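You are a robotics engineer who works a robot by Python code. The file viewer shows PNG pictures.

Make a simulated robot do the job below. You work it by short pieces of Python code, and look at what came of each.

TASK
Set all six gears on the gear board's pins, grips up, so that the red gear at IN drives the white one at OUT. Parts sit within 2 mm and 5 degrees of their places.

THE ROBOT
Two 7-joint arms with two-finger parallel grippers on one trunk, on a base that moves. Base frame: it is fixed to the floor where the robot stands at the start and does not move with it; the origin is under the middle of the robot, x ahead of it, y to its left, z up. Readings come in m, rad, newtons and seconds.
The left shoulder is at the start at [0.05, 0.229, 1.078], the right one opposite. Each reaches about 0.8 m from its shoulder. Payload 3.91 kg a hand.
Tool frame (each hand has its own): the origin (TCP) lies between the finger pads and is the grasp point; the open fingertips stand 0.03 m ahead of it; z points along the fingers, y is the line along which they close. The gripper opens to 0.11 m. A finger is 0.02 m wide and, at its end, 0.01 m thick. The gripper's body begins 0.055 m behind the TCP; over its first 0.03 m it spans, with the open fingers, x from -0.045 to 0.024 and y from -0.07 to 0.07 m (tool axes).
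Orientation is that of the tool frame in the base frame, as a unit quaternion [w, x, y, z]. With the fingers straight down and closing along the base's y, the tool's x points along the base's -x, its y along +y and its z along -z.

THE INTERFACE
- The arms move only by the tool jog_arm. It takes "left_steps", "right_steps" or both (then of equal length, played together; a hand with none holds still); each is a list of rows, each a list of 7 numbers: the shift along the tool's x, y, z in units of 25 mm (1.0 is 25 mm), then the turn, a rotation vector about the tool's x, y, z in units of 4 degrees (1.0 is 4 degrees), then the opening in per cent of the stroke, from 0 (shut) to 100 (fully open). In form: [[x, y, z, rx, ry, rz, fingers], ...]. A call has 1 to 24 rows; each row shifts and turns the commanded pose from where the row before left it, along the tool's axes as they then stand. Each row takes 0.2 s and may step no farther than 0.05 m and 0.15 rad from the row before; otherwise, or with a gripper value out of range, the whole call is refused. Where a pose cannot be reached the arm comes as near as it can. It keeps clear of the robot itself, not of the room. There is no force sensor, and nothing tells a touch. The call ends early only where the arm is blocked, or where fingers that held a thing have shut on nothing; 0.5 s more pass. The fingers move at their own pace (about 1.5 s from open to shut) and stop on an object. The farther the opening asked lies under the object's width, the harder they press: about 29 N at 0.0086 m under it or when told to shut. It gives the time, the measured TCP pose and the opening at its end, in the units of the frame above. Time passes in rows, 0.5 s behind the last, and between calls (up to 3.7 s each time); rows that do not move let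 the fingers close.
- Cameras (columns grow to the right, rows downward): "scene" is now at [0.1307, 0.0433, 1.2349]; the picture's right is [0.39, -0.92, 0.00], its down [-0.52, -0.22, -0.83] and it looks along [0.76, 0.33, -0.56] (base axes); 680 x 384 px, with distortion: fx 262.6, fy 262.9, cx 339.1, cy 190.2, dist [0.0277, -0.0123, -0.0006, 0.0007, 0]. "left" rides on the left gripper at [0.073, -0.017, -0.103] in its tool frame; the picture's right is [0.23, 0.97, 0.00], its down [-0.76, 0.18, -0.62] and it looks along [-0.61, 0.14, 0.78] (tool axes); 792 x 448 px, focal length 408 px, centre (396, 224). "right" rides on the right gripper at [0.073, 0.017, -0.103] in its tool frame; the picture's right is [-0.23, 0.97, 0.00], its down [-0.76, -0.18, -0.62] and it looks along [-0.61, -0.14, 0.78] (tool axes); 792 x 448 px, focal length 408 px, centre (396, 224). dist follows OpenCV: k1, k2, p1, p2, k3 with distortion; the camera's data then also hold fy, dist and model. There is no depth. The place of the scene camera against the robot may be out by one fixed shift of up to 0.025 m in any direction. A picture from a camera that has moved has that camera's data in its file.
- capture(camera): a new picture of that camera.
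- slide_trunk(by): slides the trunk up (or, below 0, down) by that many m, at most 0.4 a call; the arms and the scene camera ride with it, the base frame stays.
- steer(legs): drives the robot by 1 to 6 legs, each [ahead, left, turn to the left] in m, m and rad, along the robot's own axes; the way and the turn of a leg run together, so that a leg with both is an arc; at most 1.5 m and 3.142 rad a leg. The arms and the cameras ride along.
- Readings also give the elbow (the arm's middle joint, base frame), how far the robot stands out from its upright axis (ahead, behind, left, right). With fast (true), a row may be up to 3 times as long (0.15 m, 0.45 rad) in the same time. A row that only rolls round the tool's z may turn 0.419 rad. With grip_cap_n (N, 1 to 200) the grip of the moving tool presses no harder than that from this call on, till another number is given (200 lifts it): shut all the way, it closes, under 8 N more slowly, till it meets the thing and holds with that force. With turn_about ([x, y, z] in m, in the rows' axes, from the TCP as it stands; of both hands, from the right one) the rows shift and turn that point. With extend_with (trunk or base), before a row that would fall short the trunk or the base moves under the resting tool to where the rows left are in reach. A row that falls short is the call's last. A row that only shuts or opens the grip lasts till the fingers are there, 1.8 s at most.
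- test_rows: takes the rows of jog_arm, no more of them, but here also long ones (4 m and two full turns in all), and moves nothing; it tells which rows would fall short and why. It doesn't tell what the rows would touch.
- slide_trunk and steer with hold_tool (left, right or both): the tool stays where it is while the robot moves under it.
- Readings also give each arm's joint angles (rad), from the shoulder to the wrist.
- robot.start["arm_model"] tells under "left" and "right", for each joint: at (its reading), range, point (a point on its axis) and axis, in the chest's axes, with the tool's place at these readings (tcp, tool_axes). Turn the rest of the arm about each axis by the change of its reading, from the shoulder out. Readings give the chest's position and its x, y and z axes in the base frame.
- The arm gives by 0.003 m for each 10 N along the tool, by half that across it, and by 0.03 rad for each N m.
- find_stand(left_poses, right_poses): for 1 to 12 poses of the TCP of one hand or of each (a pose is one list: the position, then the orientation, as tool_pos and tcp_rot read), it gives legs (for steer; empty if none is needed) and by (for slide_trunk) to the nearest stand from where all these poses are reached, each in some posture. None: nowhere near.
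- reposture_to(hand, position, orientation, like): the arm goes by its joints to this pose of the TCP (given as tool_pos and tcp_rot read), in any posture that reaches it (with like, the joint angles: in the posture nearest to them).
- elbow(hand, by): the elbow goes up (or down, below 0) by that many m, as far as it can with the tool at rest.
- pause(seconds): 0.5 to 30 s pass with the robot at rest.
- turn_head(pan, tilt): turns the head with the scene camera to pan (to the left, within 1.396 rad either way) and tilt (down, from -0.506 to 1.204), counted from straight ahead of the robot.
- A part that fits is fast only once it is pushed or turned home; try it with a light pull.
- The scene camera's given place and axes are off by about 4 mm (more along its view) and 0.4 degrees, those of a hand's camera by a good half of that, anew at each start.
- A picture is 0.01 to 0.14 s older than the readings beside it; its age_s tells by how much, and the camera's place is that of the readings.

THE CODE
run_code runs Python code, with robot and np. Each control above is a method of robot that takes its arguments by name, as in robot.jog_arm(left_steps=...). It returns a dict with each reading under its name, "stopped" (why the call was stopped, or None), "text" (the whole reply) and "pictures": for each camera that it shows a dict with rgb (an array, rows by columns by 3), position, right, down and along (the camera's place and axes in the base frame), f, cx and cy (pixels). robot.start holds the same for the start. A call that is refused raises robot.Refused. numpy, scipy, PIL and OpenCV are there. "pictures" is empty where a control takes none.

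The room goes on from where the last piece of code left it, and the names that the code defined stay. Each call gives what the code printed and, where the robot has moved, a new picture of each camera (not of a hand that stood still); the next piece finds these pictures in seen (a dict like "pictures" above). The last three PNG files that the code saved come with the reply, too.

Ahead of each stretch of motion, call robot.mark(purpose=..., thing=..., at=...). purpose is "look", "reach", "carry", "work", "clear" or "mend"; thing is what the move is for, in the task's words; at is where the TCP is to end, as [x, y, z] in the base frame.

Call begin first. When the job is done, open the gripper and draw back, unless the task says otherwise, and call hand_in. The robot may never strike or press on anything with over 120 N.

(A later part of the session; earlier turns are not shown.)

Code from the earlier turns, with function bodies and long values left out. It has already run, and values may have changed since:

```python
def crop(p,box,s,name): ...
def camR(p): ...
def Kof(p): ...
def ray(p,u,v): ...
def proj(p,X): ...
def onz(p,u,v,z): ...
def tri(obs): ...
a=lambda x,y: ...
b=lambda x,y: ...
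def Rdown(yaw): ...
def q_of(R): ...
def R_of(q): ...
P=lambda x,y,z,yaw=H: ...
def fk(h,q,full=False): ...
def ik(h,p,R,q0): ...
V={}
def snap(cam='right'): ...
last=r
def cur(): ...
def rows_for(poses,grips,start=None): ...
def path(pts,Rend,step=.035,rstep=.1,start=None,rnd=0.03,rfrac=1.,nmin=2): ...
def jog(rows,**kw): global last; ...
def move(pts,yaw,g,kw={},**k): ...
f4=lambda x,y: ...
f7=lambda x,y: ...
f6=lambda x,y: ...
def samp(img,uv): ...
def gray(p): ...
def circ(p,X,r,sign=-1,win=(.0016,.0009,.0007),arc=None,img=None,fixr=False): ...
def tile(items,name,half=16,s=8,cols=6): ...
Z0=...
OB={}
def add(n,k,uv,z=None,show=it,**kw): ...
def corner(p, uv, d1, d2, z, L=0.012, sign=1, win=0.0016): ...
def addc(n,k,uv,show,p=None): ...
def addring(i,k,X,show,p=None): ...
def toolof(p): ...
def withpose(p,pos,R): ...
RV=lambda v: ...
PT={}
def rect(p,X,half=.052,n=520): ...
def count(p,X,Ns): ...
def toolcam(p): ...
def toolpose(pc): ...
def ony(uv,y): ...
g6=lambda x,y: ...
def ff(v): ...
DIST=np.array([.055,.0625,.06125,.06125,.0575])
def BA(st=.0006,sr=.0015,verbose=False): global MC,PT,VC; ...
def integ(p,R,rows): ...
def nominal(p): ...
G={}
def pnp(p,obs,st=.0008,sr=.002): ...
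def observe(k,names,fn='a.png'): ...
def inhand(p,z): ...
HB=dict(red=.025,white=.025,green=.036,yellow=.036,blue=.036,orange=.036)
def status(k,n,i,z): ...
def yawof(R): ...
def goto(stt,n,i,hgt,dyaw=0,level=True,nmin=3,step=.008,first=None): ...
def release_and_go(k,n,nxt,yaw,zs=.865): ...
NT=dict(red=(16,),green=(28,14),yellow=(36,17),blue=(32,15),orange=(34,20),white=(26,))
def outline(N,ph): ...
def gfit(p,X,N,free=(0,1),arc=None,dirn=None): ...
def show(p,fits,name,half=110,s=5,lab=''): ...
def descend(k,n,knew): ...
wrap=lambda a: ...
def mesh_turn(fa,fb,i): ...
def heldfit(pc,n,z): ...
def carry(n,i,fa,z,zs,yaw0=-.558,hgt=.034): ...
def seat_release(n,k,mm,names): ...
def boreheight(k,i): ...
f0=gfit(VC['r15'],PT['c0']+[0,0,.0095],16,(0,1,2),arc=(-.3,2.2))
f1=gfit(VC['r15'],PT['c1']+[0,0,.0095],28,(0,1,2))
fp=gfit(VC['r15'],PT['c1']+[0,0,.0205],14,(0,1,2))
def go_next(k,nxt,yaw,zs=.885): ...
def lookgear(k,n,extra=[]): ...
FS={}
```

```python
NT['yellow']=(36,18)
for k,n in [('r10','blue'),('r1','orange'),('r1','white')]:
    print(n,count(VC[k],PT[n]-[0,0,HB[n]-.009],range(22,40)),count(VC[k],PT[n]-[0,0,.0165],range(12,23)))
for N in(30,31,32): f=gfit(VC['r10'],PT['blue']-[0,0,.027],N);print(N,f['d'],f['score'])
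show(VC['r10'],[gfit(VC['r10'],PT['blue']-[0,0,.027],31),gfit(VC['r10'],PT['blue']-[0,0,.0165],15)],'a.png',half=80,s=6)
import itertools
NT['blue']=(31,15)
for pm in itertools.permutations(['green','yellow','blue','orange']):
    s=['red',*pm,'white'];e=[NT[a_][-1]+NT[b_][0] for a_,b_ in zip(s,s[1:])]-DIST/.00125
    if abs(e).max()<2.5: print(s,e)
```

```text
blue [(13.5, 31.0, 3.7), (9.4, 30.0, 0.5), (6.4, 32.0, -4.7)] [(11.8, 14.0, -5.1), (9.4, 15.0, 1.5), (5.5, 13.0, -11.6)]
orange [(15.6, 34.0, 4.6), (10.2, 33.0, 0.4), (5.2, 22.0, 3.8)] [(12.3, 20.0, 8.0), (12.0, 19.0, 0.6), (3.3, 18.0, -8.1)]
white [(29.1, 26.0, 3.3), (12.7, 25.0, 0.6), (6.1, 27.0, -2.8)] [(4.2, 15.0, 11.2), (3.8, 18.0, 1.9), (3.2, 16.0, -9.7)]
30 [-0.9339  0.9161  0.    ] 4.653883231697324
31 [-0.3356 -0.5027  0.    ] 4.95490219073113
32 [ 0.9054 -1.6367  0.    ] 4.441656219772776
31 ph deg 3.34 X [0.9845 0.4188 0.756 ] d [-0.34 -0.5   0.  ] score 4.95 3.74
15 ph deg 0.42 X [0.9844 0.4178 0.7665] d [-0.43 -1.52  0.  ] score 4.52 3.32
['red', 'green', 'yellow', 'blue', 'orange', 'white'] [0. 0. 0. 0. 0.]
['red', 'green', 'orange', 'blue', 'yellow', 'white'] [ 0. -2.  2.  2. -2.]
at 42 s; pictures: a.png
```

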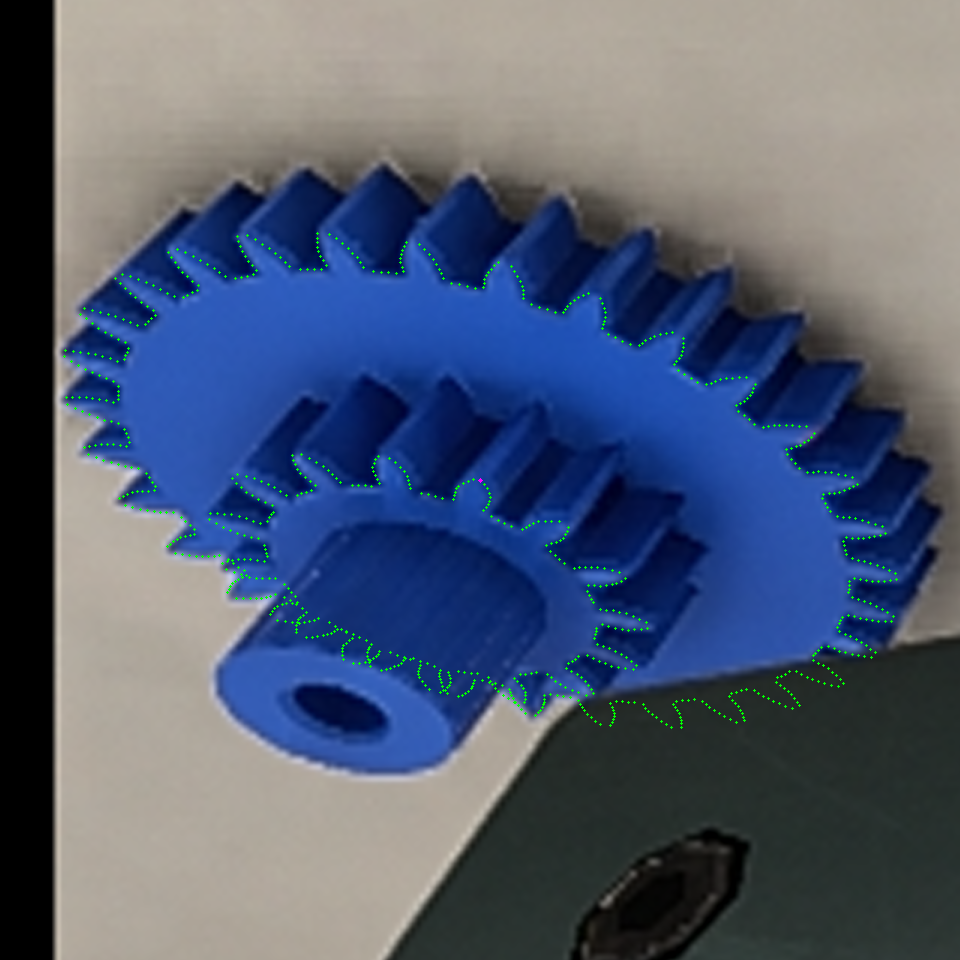

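```python
FS['yellow'][1]=gfit(VC['r16'],PT['yellow']-[0,0,.0165],18,(0,1,2));print(FS['yellow'])
h=descend('r16','yellow','r17')
if abs(h[0])<.003 and abs(h[1])<.003:
    jog([[0,0,0,0,0,0,0]]);G['yellow0']=snap();print(inhand(G['yellow0'],h[2]));heldfit(nominal(G['yellow0']),'yellow',h[2])
```

```text
[{'N': 36, 'ph': np.float64(0.07567011555819209), 'X': array([0.7934, 0.1654, 0.7557]), 'd': array([ 0.1058, -0.2456, -0.3563]), 'score': np.float64(5.870483463052784), 'base': np.float64(3.666371911810608)}, {'N': 18, 'ph': np.float64(0.07704529617812904), 'X': array([0.7933, 0.1653, 0.7665]), 'd': array([ 0.0707, -0.2777,  0.0125]), 'score': np.float64(4.881113337557931), 'base': np.float64(3.051034301235402)}]
t 43.5 stopped None [0.7916, 0.1666, 0.8043] [-0.001, 0.483, 0.876, 0.003] gap 0.0398 [1.347, 1.51, -1.616, 1.227, -1.485, 1.316, -2.599] chest [0.5424, 0.8553, 1.0792]
cost 79.0 dof 190 mount [-2.24 -1.73  2.6  -4.03  0.64  3.91]
r16 1 rms 0.01 dev [ 0.13  0.27 -0.09  0.23  0.21  0.05] tcp-vis [ 0.04 -0.59  1.65] []
r17 1 rms 0.01 dev [-0.13 -0.66  0.34 -0.59 -0.3  -0.02] tcp-vis [ 0.76 -0.34  1.48] []
in tool [-1.8717  1.6204 19.6208] tilt [1.6176 5.1391]
t 44.7 stopped None [0.7921, 0.1669, 0.8042] [-0.002, 0.482, 0.876, 0.0] gap 0.0212 [1.347, 1.508, -1.614, 1.229, -1.494, 1.319, -2.594] chest [0.5424, 0.8553, 1.0792]
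(array([-0.002 , -0.0001,  0.0196]), np.float64(0.004184317347249085), array([399.5302, 173.5579]))
wheel in tool [-2.4112 -0.1085 46.9677] expected [-1.9663 -0.1144 46.1208]
at 45 s; pictures: scene, right, c.png
```

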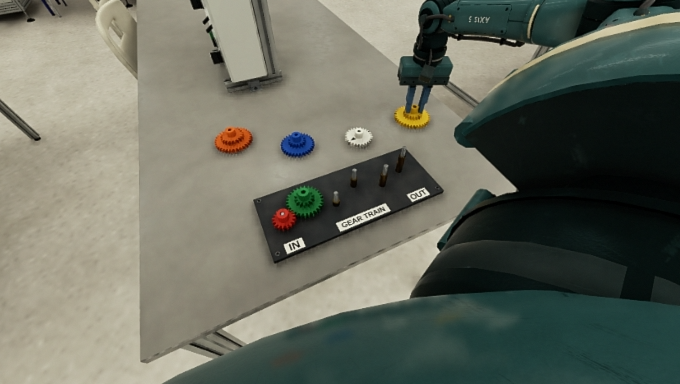

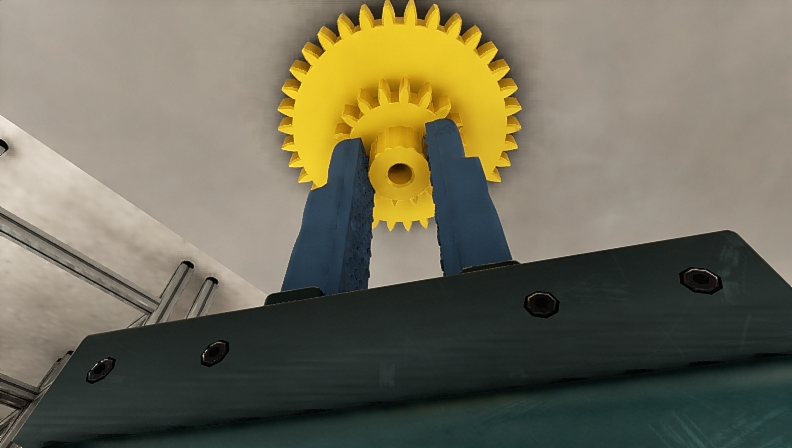

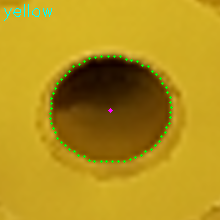

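```python
fa=dict(N=14,ph=np.radians(-.9))
carry('yellow',2,fa,.0195,.915)
V['r18']=snap()
```

```text
wheel in tool [-2.4053 -0.11   46.9679] expected [-1.8934 -0.0993 46.    ]
yaw -0.5682247602887681
t 48.9 stopped None [0.8078, 0.5239, 0.8599] [-0.001, 0.28, 0.96, 0.0] gap 0.0215 [1.421, 1.344, -1.524, 2.346, -1.662, 1.525, -1.738] chest [0.5424, 0.8553, 1.0793]
at 49 s; pictures: scene, right
```

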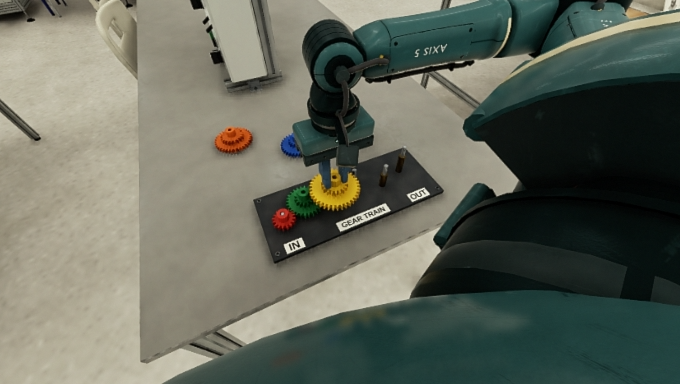

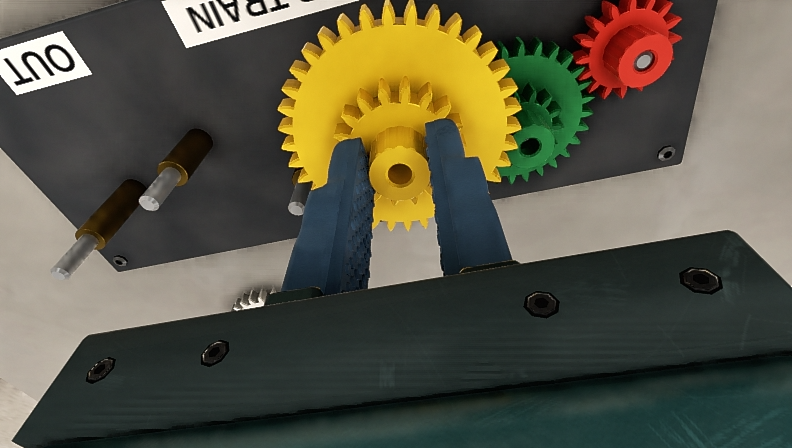

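```python
nm=['t4','t5','c4','c5','sA','sB','Lgt1','Lou0','Lou2']
observe('r18',nm,'c.png');BA();stt=status('r18','yellow',2,.0195)
fg=gfit(VC['r18'],PT['c1']+[0,0,.0095],28,(0,1),arc=(1.0,1.6));fb=heldfit(VC['r18'],'yellow',.0195)
show(VC['r18'],[fg,fb],'a.png',half=165,s=3);print(np.degrees(mesh_turn(fa,fb,2)))
```

```text
cost 87.5 dof 208 mount [-2.22 -1.7   2.62 -4.27  0.48  3.99]
r17 1 rms 0.01 dev [-0.18 -0.67  0.34 -0.59 -0.34 -0.03] tcp-vis [ 0.82 -0.33  1.49] []
r18 9 rms 0.07 dev [ 0.72 -0.32  0.38 -0.81 -0.55  0.23] tcp-vis [ 1.78 -0.12  0.93] []
tcp [0.806 0.524 0.859] tilt mrad [-0.6819 -0.3991] in hand [-1.9562 -0.1386 19.5   ] 4.148 [399.4519 173.7414] bottom - seat mm [ 1.7282  1.2946 34.0482]
wheel in tool [-2.3098 -0.0525 46.663 ] expected [-1.9562 -0.1386 46.    ]
28 ph deg 12.37 X [0.8595 0.5543 0.7679] d [ 0.6  -0.25  0.  ] score 6.02 3.57
36 ph deg 9.46 X [0.8079 0.5227 0.8123] d [ 0.34 -0.12 -0.66] score 5.35 3.25
0.12015369581817566
at 49 s; pictures: c.png, a.png
```

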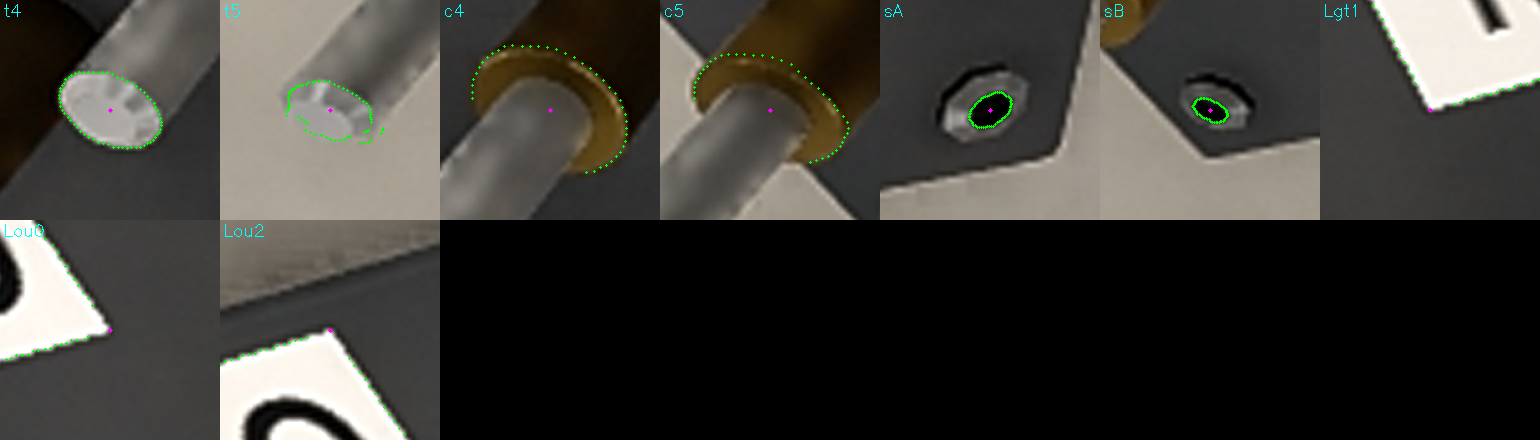

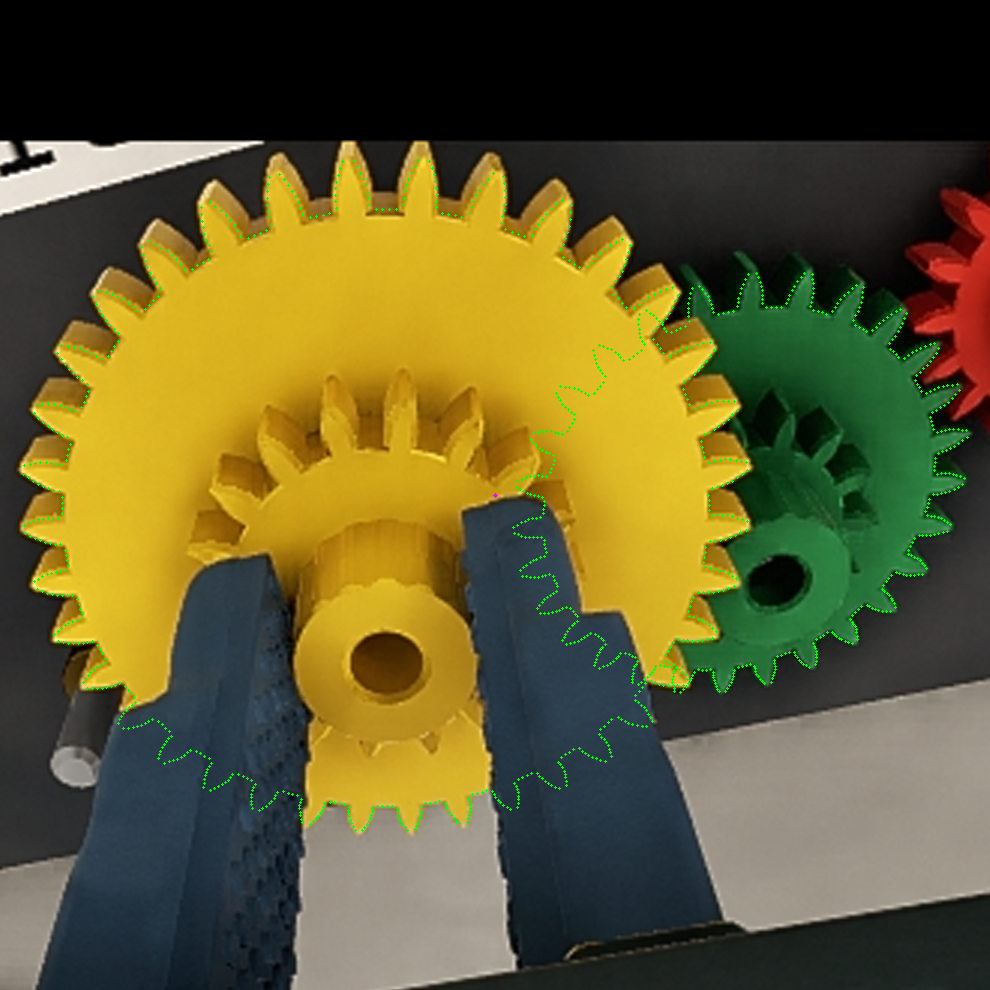

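```python
OB['t5'].pop('r18');nm.remove('t5');fa=dict(N=14,ph=np.radians(-.65))
goto(stt,'yellow',2,.020,level=False,first=.003,nmin=4)
V['r19']=snap();observe('r19',['t4','c4','c5','sA','Lgt1','Lou0'],'c.png');BA();stt=status('r19','yellow',2,.0195)
fb=heldfit(VC['r19'],'yellow',.0195);print(np.degrees(mesh_turn(fa,fb,2)))
```

```text
t 50.0 stopped None [0.8055, 0.5226, 0.8461] [-0.002, 0.28, 0.96, -0.002] gap 0.0215 [1.388, 1.344, -1.543, 2.342, -1.705, 1.494, -1.738] chest [0.5422, 0.8552, 1.0793]
cost 86.6 dof 218 mount [-2.24 -1.72  2.6  -4.06  0.59  3.93]
r18 8 rms 0.05 dev [ 0.78 -0.44  0.38 -0.39 -0.51  0.31] tcp-vis [ 1.74 -0.03  0.96] []
r19 6 rms 0.07 dev [-0.23  0.47 -0.09  0.05  0.3  -0.32] tcp-vis [ 1.14 -0.44  1.37] []
tcp [0.8044 0.523  0.8447] tilt mrad [-3.3354 -1.6996] in hand [-1.9557 -0.1515 19.5   ] 4.154 [399.4206 173.7415] bottom - seat mm [-0.0991  0.2643 19.8085]
wheel in tool [-1.7673  0.013  45.9229] expected [-1.9557 -0.1515 46.    ]
-0.0834494323182067
at 50 s; pictures: scene, right, c.png
```

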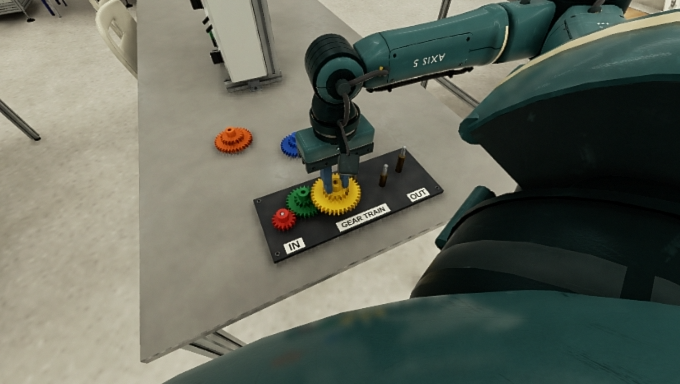

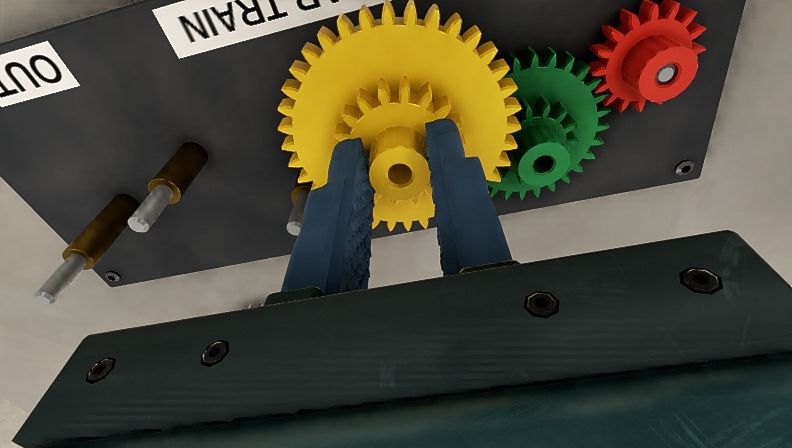

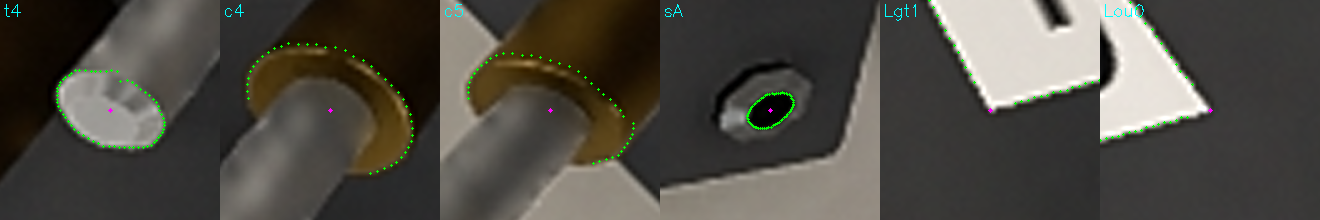

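```python
goto(stt,'yellow',2,-.0002,level=False,nmin=5)
nm=['t4','c4','sA','Lgt1','Lgt3','Lou0']
V['r20']=snap();observe('r20',nm,'c.png');BA();stt=status('r20','yellow',2,.0195);print(boreheight('r20',2))
crop(V['r20'],(390,20,750,240),4,'a.png')
```

```text
t 51.3 stopped None [0.8052, 0.5211, 0.8278] [0.0, 0.28, 0.96, 0.002] gap 0.0215 [1.34, 1.344, -1.569, 2.332, -1.763, 1.443, -1.74] chest [0.5421, 0.8555, 1.0794]
cost 92.0 dof 230 mount [-2.23 -1.72  2.61 -4.12  0.61  3.95]
r19 6 rms 0.06 dev [-0.14  0.54 -0.08  0.1   0.07 -0.33] tcp-vis [ 1.07 -0.49  1.36] []
r20 6 rms 0.07 dev [-0.91 -0.48 -0.09  0.14  0.26  0.06] tcp-vis [ 1.02 -1.51  1.74] []
tcp [0.8042 0.5226 0.8261] tilt mrad [2.7492 1.6371] in hand [-1.9131 -0.1324 19.5   ] 4.163 [399.4475 173.6284] bottom - seat mm [-0.0143  0.0248  1.1265]
[-0.0704 -0.0724 37.0354]
at 51 s; pictures: scene, right, c.png, a.png
```

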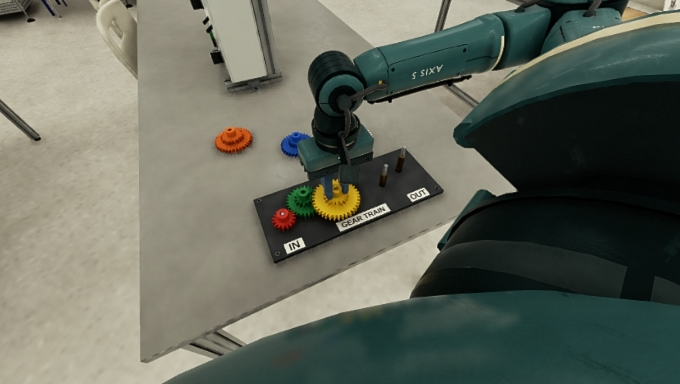

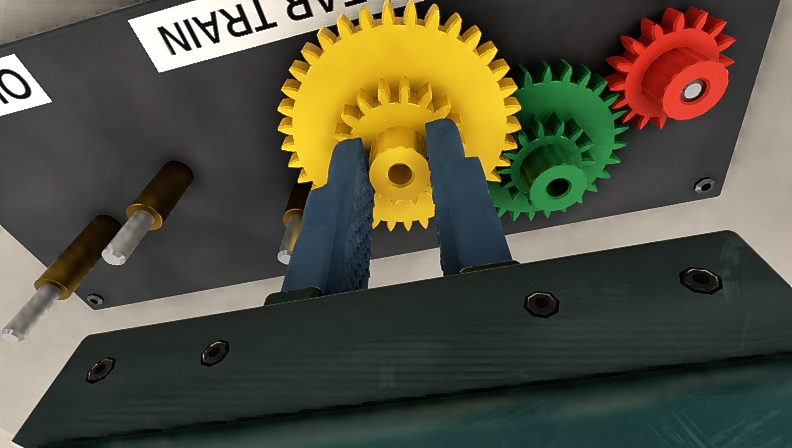

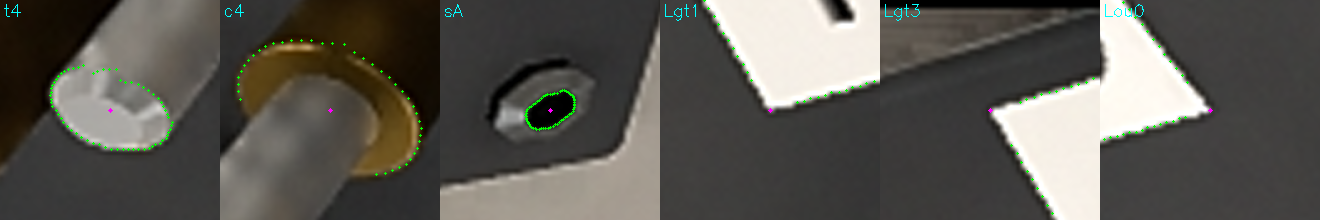

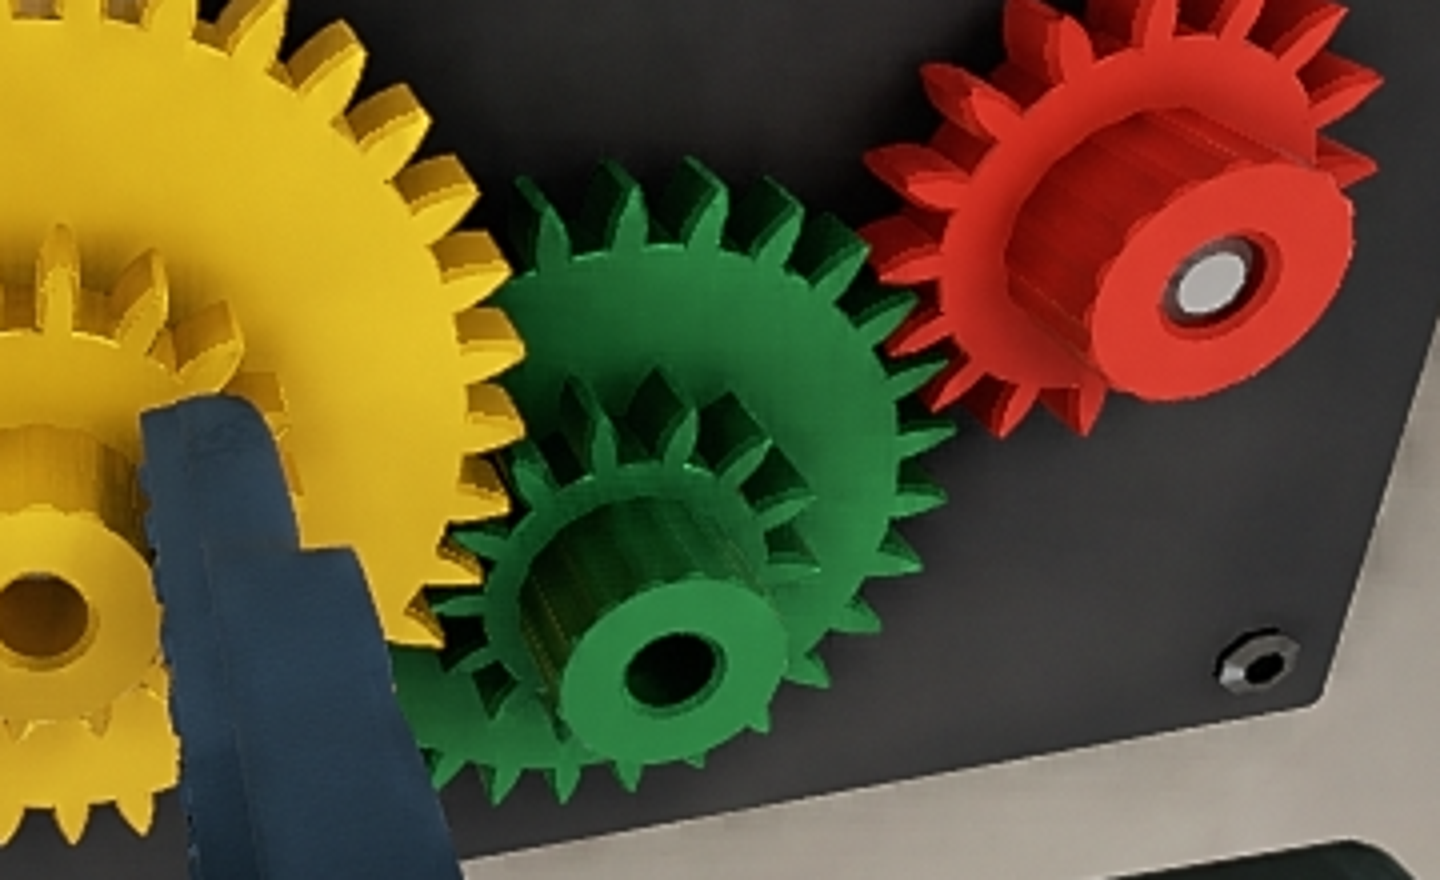

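```python
def release(n,i,k,names):
    robot.mark(purpose="clear",thing=n+" gear",at=(cur()[0]+[0,0,.04]).tolist())
    jog([[0,0,0,0,0,0,38]]);V[k]=snap();observe(k,names,'c.png');BA();bh=boreheight(k,i);print('bore',bh)
    fs=[gfit(VC[k],PT[f'c{i}']+[0,0,z],N,(0,1,2)) for N,z in zip(NT[n],(.0095,.020))];show(VC[k],fs,'b.png',half=130,s=4);return bh,fs
bh,fy=release('yellow',2,'r21',nm)
if bh[2]<37.6:
    go_next('r21','blue',-.558,zs=.875);V['r22']=snap();FS['blue']=lookgear('r22','blue')
```

```text
t 52.0 stopped None [0.8054, 0.5209, 0.826] [0.0, 0.28, 0.96, 0.002] gap 0.0414 [1.339, 1.342, -1.571, 2.332, -1.765, 1.442, -1.74] chest [0.5424, 0.8553, 1.0792]
cost 96.9 dof 242 mount [-2.23 -1.72  2.61 -4.11  0.62  3.92]
r20 6 rms 0.06 dev [-0.93 -0.56 -0.05  0.27  0.33  0.07] tcp-vis [ 1.03 -1.44  1.7 ] []
r21 6 rms 0.06 dev [ 0.15  0.91 -0.58  0.43  0.58  0.15] tcp-vis [ 1.14 -1.64  1.04] []
bore [ 0.0105  0.0109 37.0731]
36 ph deg 9.58 X [0.8058 0.5217 0.7802] d [-0.12  0.2   1.22] score 5.98 3.37
18 ph deg 9.45 X [0.8072 0.5202 0.7884] d [ 1.35 -1.24 -1.12] score 3.82 2.5
every row is in reach [0.9848 0.4195 0.8012]
t 54.1 stopped None [0.9866, 0.4202, 0.8345] [-0.001, 0.275, 0.961, 0.0] gap 0.0443 [1.407, 0.986, -1.503, 1.466, -1.655, 1.492, -2.271] chest [0.5422, 0.8557, 1.0796]
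cost 100.1 dof 244 mount [-2.23 -1.72  2.6  -4.1   0.69  3.73]
r21 6 rms 0.06 dev [ 0.18  0.94 -0.58  0.44  0.62  0.15] tcp-vis [ 1.11 -1.67  1.03] []
r22 1 rms 0.02 dev [-0.55 -0.68  0.05 -0.11 -0.88 -0.2 ] tcp-vis [ 1.15 -0.83  0.66] []
[0.9848 0.4198 0.7833] [0.9854 0.421  0.8338]
[(21.7, 31.0, 3.5), (8.6, 32.0, -3.4), (4.4, 33.0, 0.5)]
[(15.4, 15.0, 1.2), (6.7, 14.0, -8.4), (5.9, 16.0, 9.6)]
31 ph deg 3.38 X [0.9847 0.4198 0.7566] d [-0.07 -0.01  0.29] score 4.82 3.26
15 ph deg 1.03 X [0.9848 0.4196 0.7672] d [-0.04 -0.17  0.34] score 3.89 2.57
at 54 s; pictures: scene, right, b.png, c.png, a.png
```

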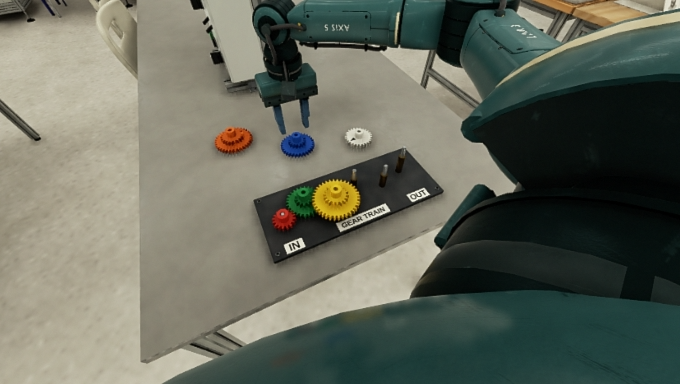

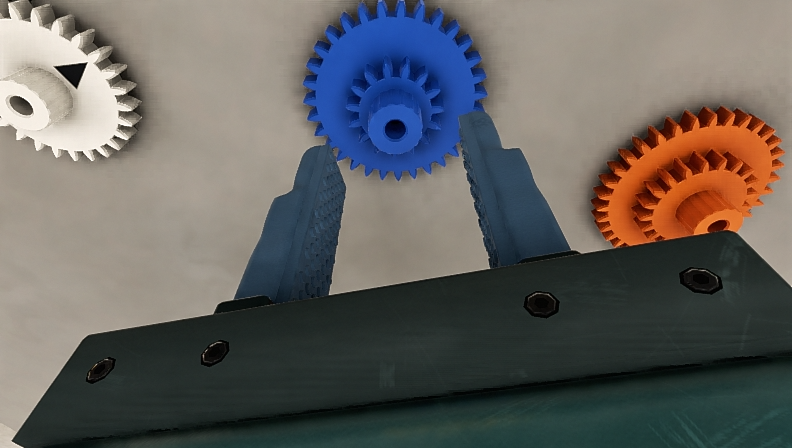

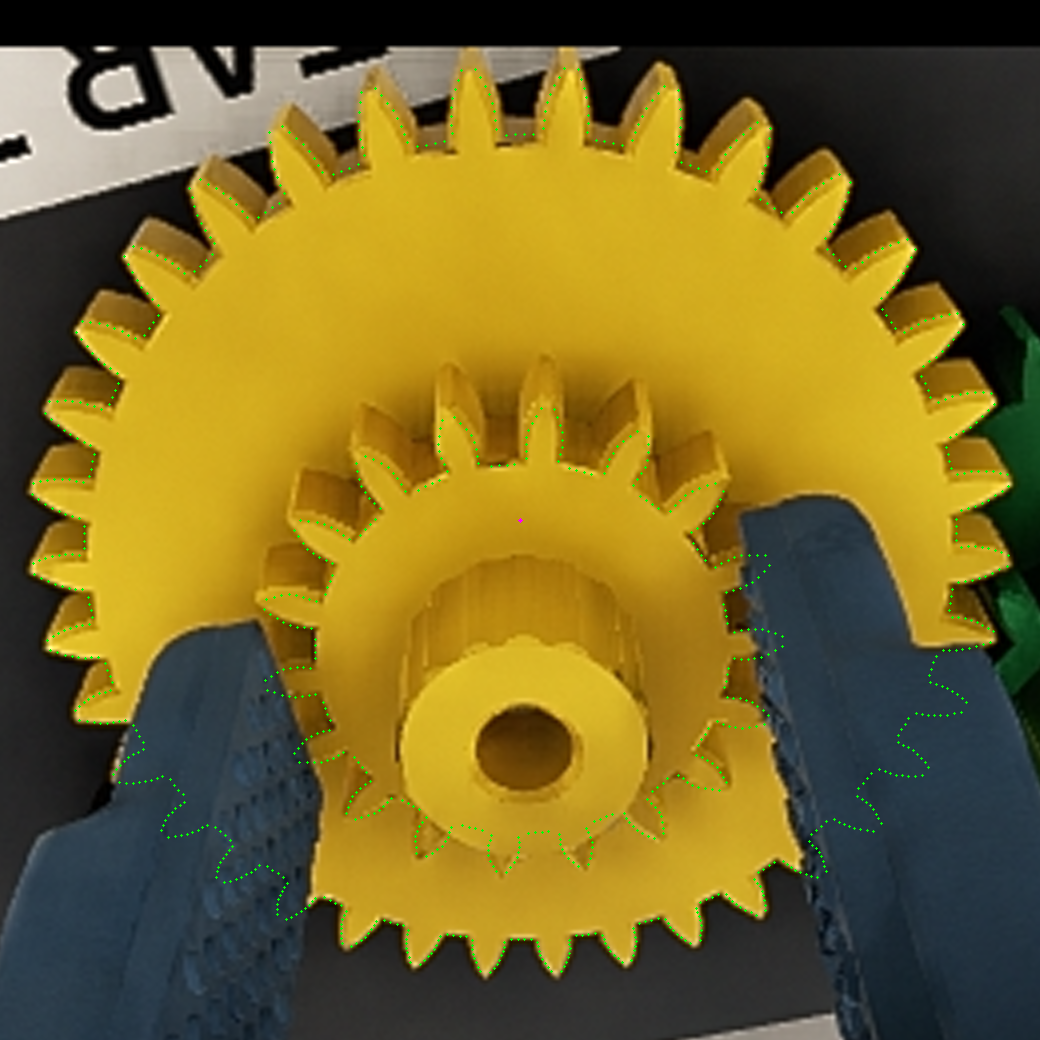

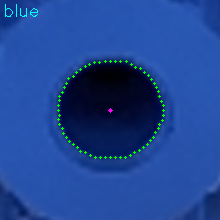

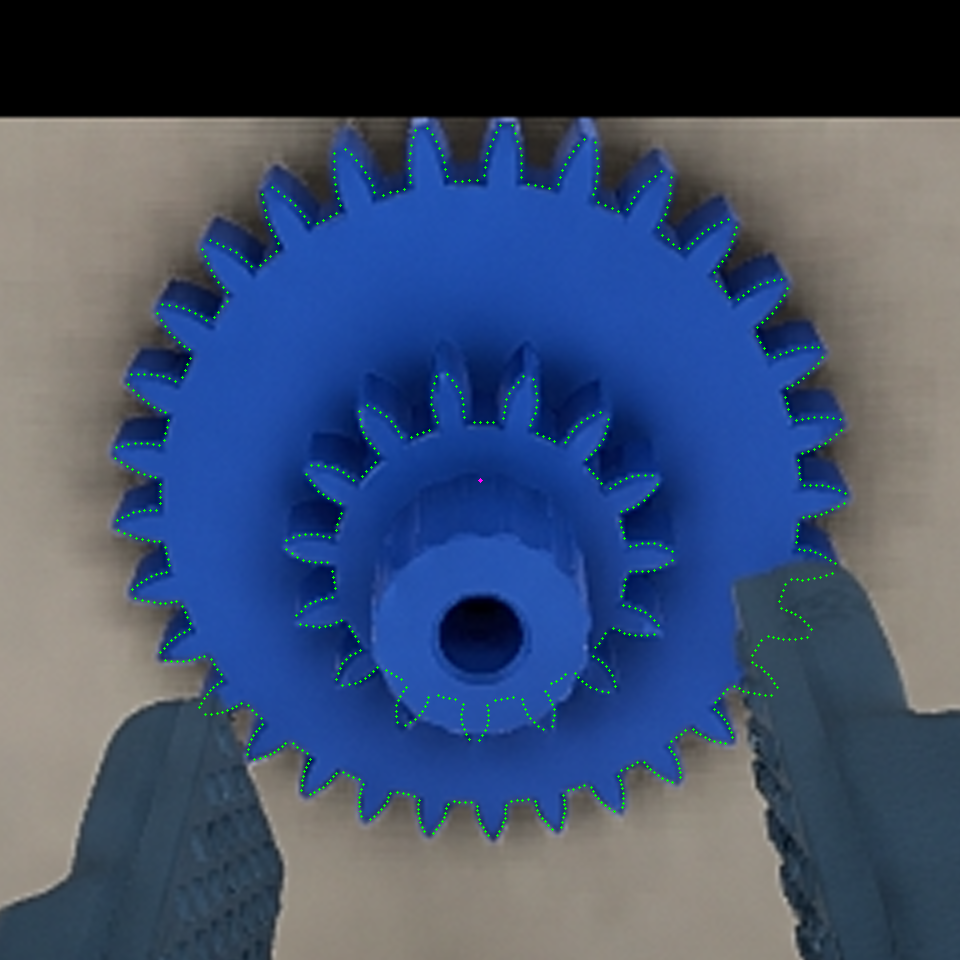

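```python
observe('r22',['blue','white','orange'],'b.png');BA();print(PT['blue'],PT['white'],PT['orange'])
h=descend('r22','blue','r23')
if abs(h[0])<.003 and abs(h[1])<.003:
    jog([[0,0,0,0,0,0,0]]);G['blue0']=snap();zb=h[2]-.0003;print(inhand(G['blue0'],zb))
    if .019<last['right_finger_gap']<.023:
        fa=dict(N=18,ph=np.radians(9.55));carry('blue',3,fa,zb,.91);V['r24']=snap()
```

```text
cost 101.9 dof 248 mount [-2.2  -1.71  2.61 -4.27  0.65  3.78]
r21 6 rms 0.06 dev [ 0.17  0.94 -0.54  0.43  0.61  0.14] tcp-vis [ 1.12 -1.66  1.  ] []
r22 3 rms 0.02 dev [-0.42 -0.76 -0.47 -0.02 -0.24 -0.18] tcp-vis [ 0.97 -0.81  1.17] []
[0.9847 0.4201 0.7836] [0.8721 0.3159 0.7726] [1.1287 0.4923 0.7835]
t 55.1 stopped None [0.9851, 0.4184, 0.8031] [-0.001, 0.275, 0.961, 0.0] gap 0.0394 [1.388, 0.976, -1.567, 1.44, -1.653, 1.41, -2.279] chest [0.5425, 0.8563, 1.0779]
cost 102.3 dof 250 mount [-2.2  -1.71  2.61 -4.32  0.64  3.81]
r22 3 rms 0.02 dev [-0.4  -0.81 -0.46 -0.07 -0.25 -0.17] tcp-vis [ 0.95 -0.75  1.16] []
r23 1 rms 0.0 dev [-0.17  0.22 -0.16  0.28  0.03  0.  ] tcp-vis [-0.57 -0.48  0.77] []
in tool [ 1.3707  0.4899 18.7243] tilt [-0.6819 -0.4972]
t 56.5 stopped None [0.9855, 0.4179, 0.8044] [0.0, 0.275, 0.961, 0.001] gap 0.0209 [1.386, 0.979, -1.566, 1.443, -1.653, 1.41, -2.281] chest [0.5425, 0.8563, 1.0779]
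(array([ 0.0012, -0.0001,  0.0184]), np.float64(0.004229753378033868), array([397.486 , 167.4863]))
wheel in tool [ 0.5289 -0.1844 46.5129] expected [ 1.2454 -0.0923 44.9243]
yaw -0.4763483226388021
t 59.4 stopped None [0.8032, 0.4586, 0.8727] [-0.003, 0.239, 0.971, -0.001] gap 0.0205 [1.422, 1.506, -1.477, 2.246, -1.609, 1.538, -2.086] chest [0.5425, 0.8563, 1.0779]
at 59 s; pictures: scene, right, b.png, c.png
```

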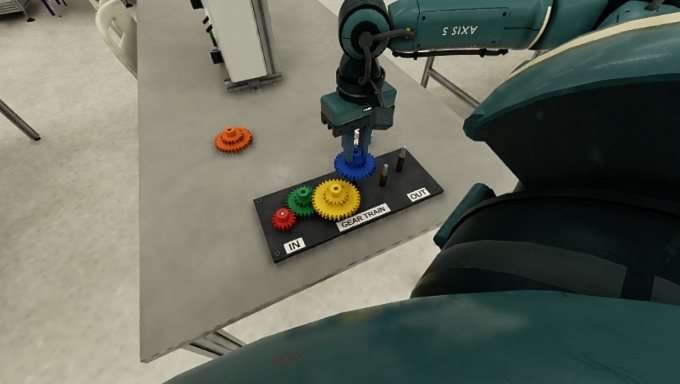

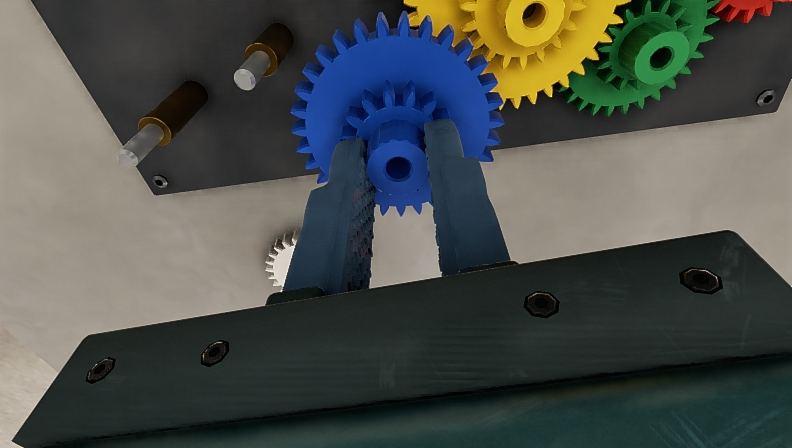

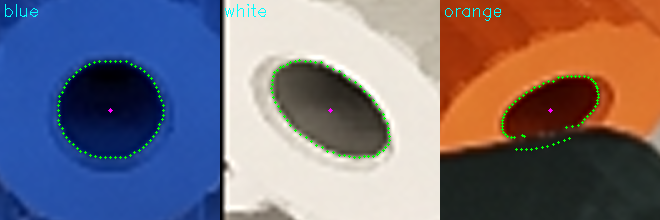

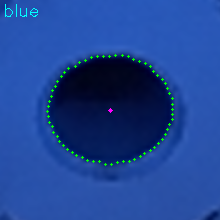

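```python
zb=.0189;nm=['t4','c4','c5','sA','sB']
observe('r24',nm,'c.png');BA();stt=status('r24','blue',3,zb)
fg=gfit(VC['r24'],PT['c2']+[0,0,.0095],36,(0,1),arc=(-.1,.9));fb=heldfit(VC['r24'],'blue',zb);fa['X']=PT['c2']+[0,0,.02]
fp=gfit(VC['r24'],PT['c2']+[0,0,.02],18,(0,1),arc=(-.6,1.8))
show(VC['r24'],[fg,fp,fb],'a.png',half=165,s=3);print(np.degrees(mesh_turn(fa,fb,3)))
```

```text
cost 110.0 dof 260 mount [-2.21 -1.74  2.59 -4.14  0.85  3.68]
r23 1 rms 0.0 dev [-0.14  0.2  -0.14  0.24  0.04  0.  ] tcp-vis [-0.61 -0.47  0.75] []
r24 5 rms 0.07 dev [-1.01  0.81  0.31  1.22  0.74 -0.85] tcp-vis [0.32 0.06 2.09] []
tcp [0.8029 0.4585 0.8706] tilt mrad [-5.1308  0.2857] in hand [ 0.9183 -0.0337 18.9   ] 4.241 [397.8677 167.5316] bottom - seat mm [ 0.1841 -1.3931 35.197 ]
wheel in tool [ 0.4827 -0.1692 46.4447] expected [ 0.9183 -0.0337 45.4   ]
36 ph deg 9.78 X [0.8065 0.5212 0.779 ] d [ 0.56 -0.3   0.  ] score 8.77 4.41
18 ph deg 9.81 X [0.8066 0.5215 0.7895] d [0.65 0.07 0.  ] score 5.58 3.11
31 ph deg 8.09 X [0.8021 0.4586 0.8242] d [ 0.32 -0.32 -1.05] score 4.74 2.99
0.23110501040819711
at 59 s; pictures: c.png, a.png
```

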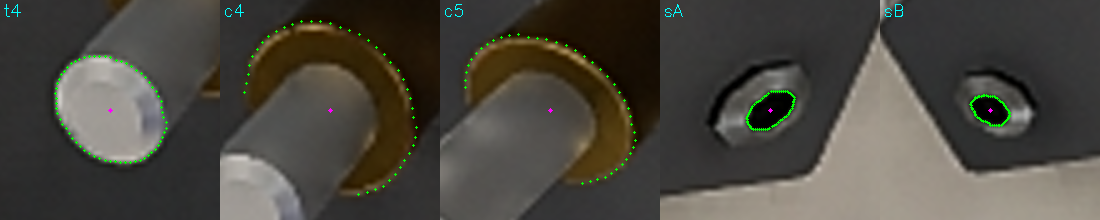

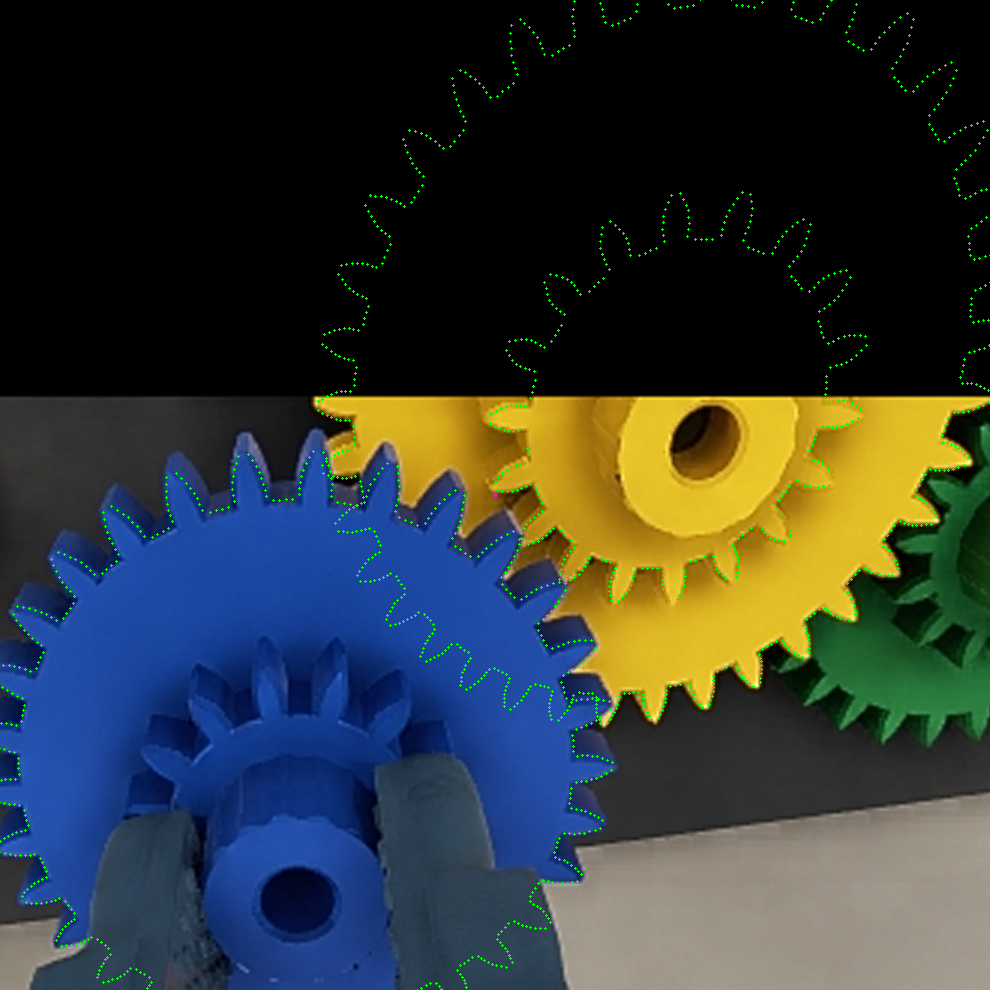

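```python
fa['ph']=np.radians(9.7);h0=stt[2].copy()
goto(stt,'blue',3,.020,level=False,first=.004,nmin=4)
V['r25']=snap();observe('r25',nm,'c.png');BA();stt=status('r25','blue',3,zb)
fb=heldfit(VC['r25'],'blue',zb);dy=mesh_turn(fa,fb,3);print(np.degrees(dy))
def free(stt,n,i,h0):
    e=stt[0]+stt[1]@(stt[2]+[0,0,HB[n]])-PT[f'c{i}'];return np.linalg.norm(e[:2])<.0008 and e[2]<.0222 and np.linalg.norm(stt[2]-h0)<.0002
if free(stt,'blue',3,h0):
    goto(stt,'blue',3,-.0002,dyaw=dy if abs(dy)>.006 else 0,level=False,nmin=5)
    V['r26']=snap()
```

```text
t 60.5 stopped None [0.8042, 0.4605, 0.8559] [-0.004, 0.239, 0.971, -0.002] gap 0.0205 [1.384, 1.497, -1.503, 2.246, -1.653, 1.494, -2.075] chest [0.5425, 0.8563, 1.0779]
cost 114.9 dof 270 mount [-2.2  -1.74  2.6  -4.24  0.83  3.67]
r24 5 rms 0.06 dev [-1.    0.83  0.37  1.29  0.71 -0.82] tcp-vis [0.32 0.03 2.04] []
r25 5 rms 0.13 dev [ 0.01 -0.41 -0.64 -0.1   0.07 -0.55] tcp-vis [ 1.63 -0.04  2.62] []
tcp [0.8026 0.4605 0.8533] tilt mrad [-6.3211 -1.6247] in hand [ 0.9239 -0.0745 18.9   ] 4.224 [397.7461 167.5455] bottom - seat mm [-0.2176  0.4436 17.8276]
wheel in tool [ 0.374  -0.236  46.4781] expected [ 0.9239 -0.0745 45.4   ]
0.07906954163037701
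t 61.7 stopped None [0.8034, 0.4594, 0.8383] [-0.002, 0.239, 0.971, -0.001] gap 0.0205 [1.346, 1.494, -1.525, 2.238, -1.693, 1.445, -2.075] chest [0.5425, 0.8563, 1.0779]
at 62 s; pictures: scene, right, c.png
```

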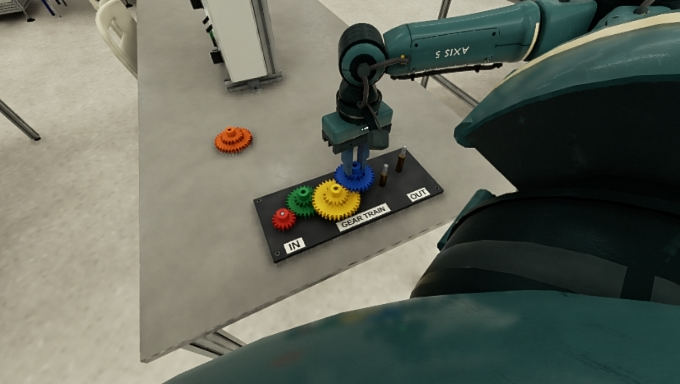

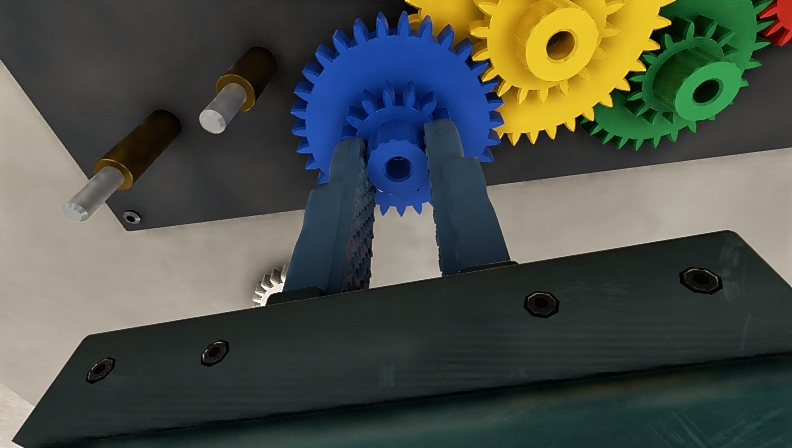

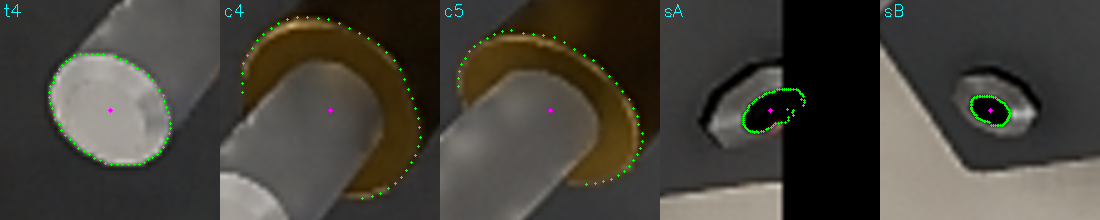

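```python
OB['sA'].pop('r25')
def addbore(i,ks):
    n=f'b{i}';PT.setdefault(n,PT[f'c{i}']+[0,0,.0365]);Z0[n]=PT[n][2];OB.setdefault(n,{})
    for k in ks:
        o=circ(VC[k],PT[n],.0043,1,img=VC[k]['rgb'].max(2),win=(.002,.0015,.0008));OB[n][k]=o[2]
addbore(1,['r15','r18','r19','r20','r21','r24','r25']);addbore(2,['r21','r24','r25'])
nm=['t4','c4','c5','sB','b1','b2']
observe('r26',nm,'c.png');BA();stt=status('r26','blue',3,zb);print(boreheight('r26',3))
for i in(1,2):print((PT[f'b{i}']-PT[f'c{i}'])*1e3)
crop(V['r26'],(390,0,792,220),4,'a.png')
```

```text
cost 127.0 dof 294 mount [-2.19 -1.75  2.59 -4.23  0.92  3.63]
r25 6 rms 0.12 dev [-0.01 -0.38 -0.5   0.01  0.51 -0.84] tcp-vis [ 1.62 -0.12  2.49] []
r26 6 rms 0.1 dev [-0.96 -0.26 -0.36  0.75 -0.04  1.65] tcp-vis [ 1.16 -0.7   1.77] []
tcp [0.8022 0.4601 0.8365] tilt mrad [-5.7275 -0.1594] in hand [ 0.9806  0.0122 18.9   ] 4.284 [397.9584 167.3552] bottom - seat mm [-0.5737  0.1949  1.0538]
[-0.0557 -0.0657 36.3653]
[ 0.0809 -0.0632 36.4689]
[ 0.2878 -0.1323 36.5666]
at 62 s; pictures: c.png, a.png
```

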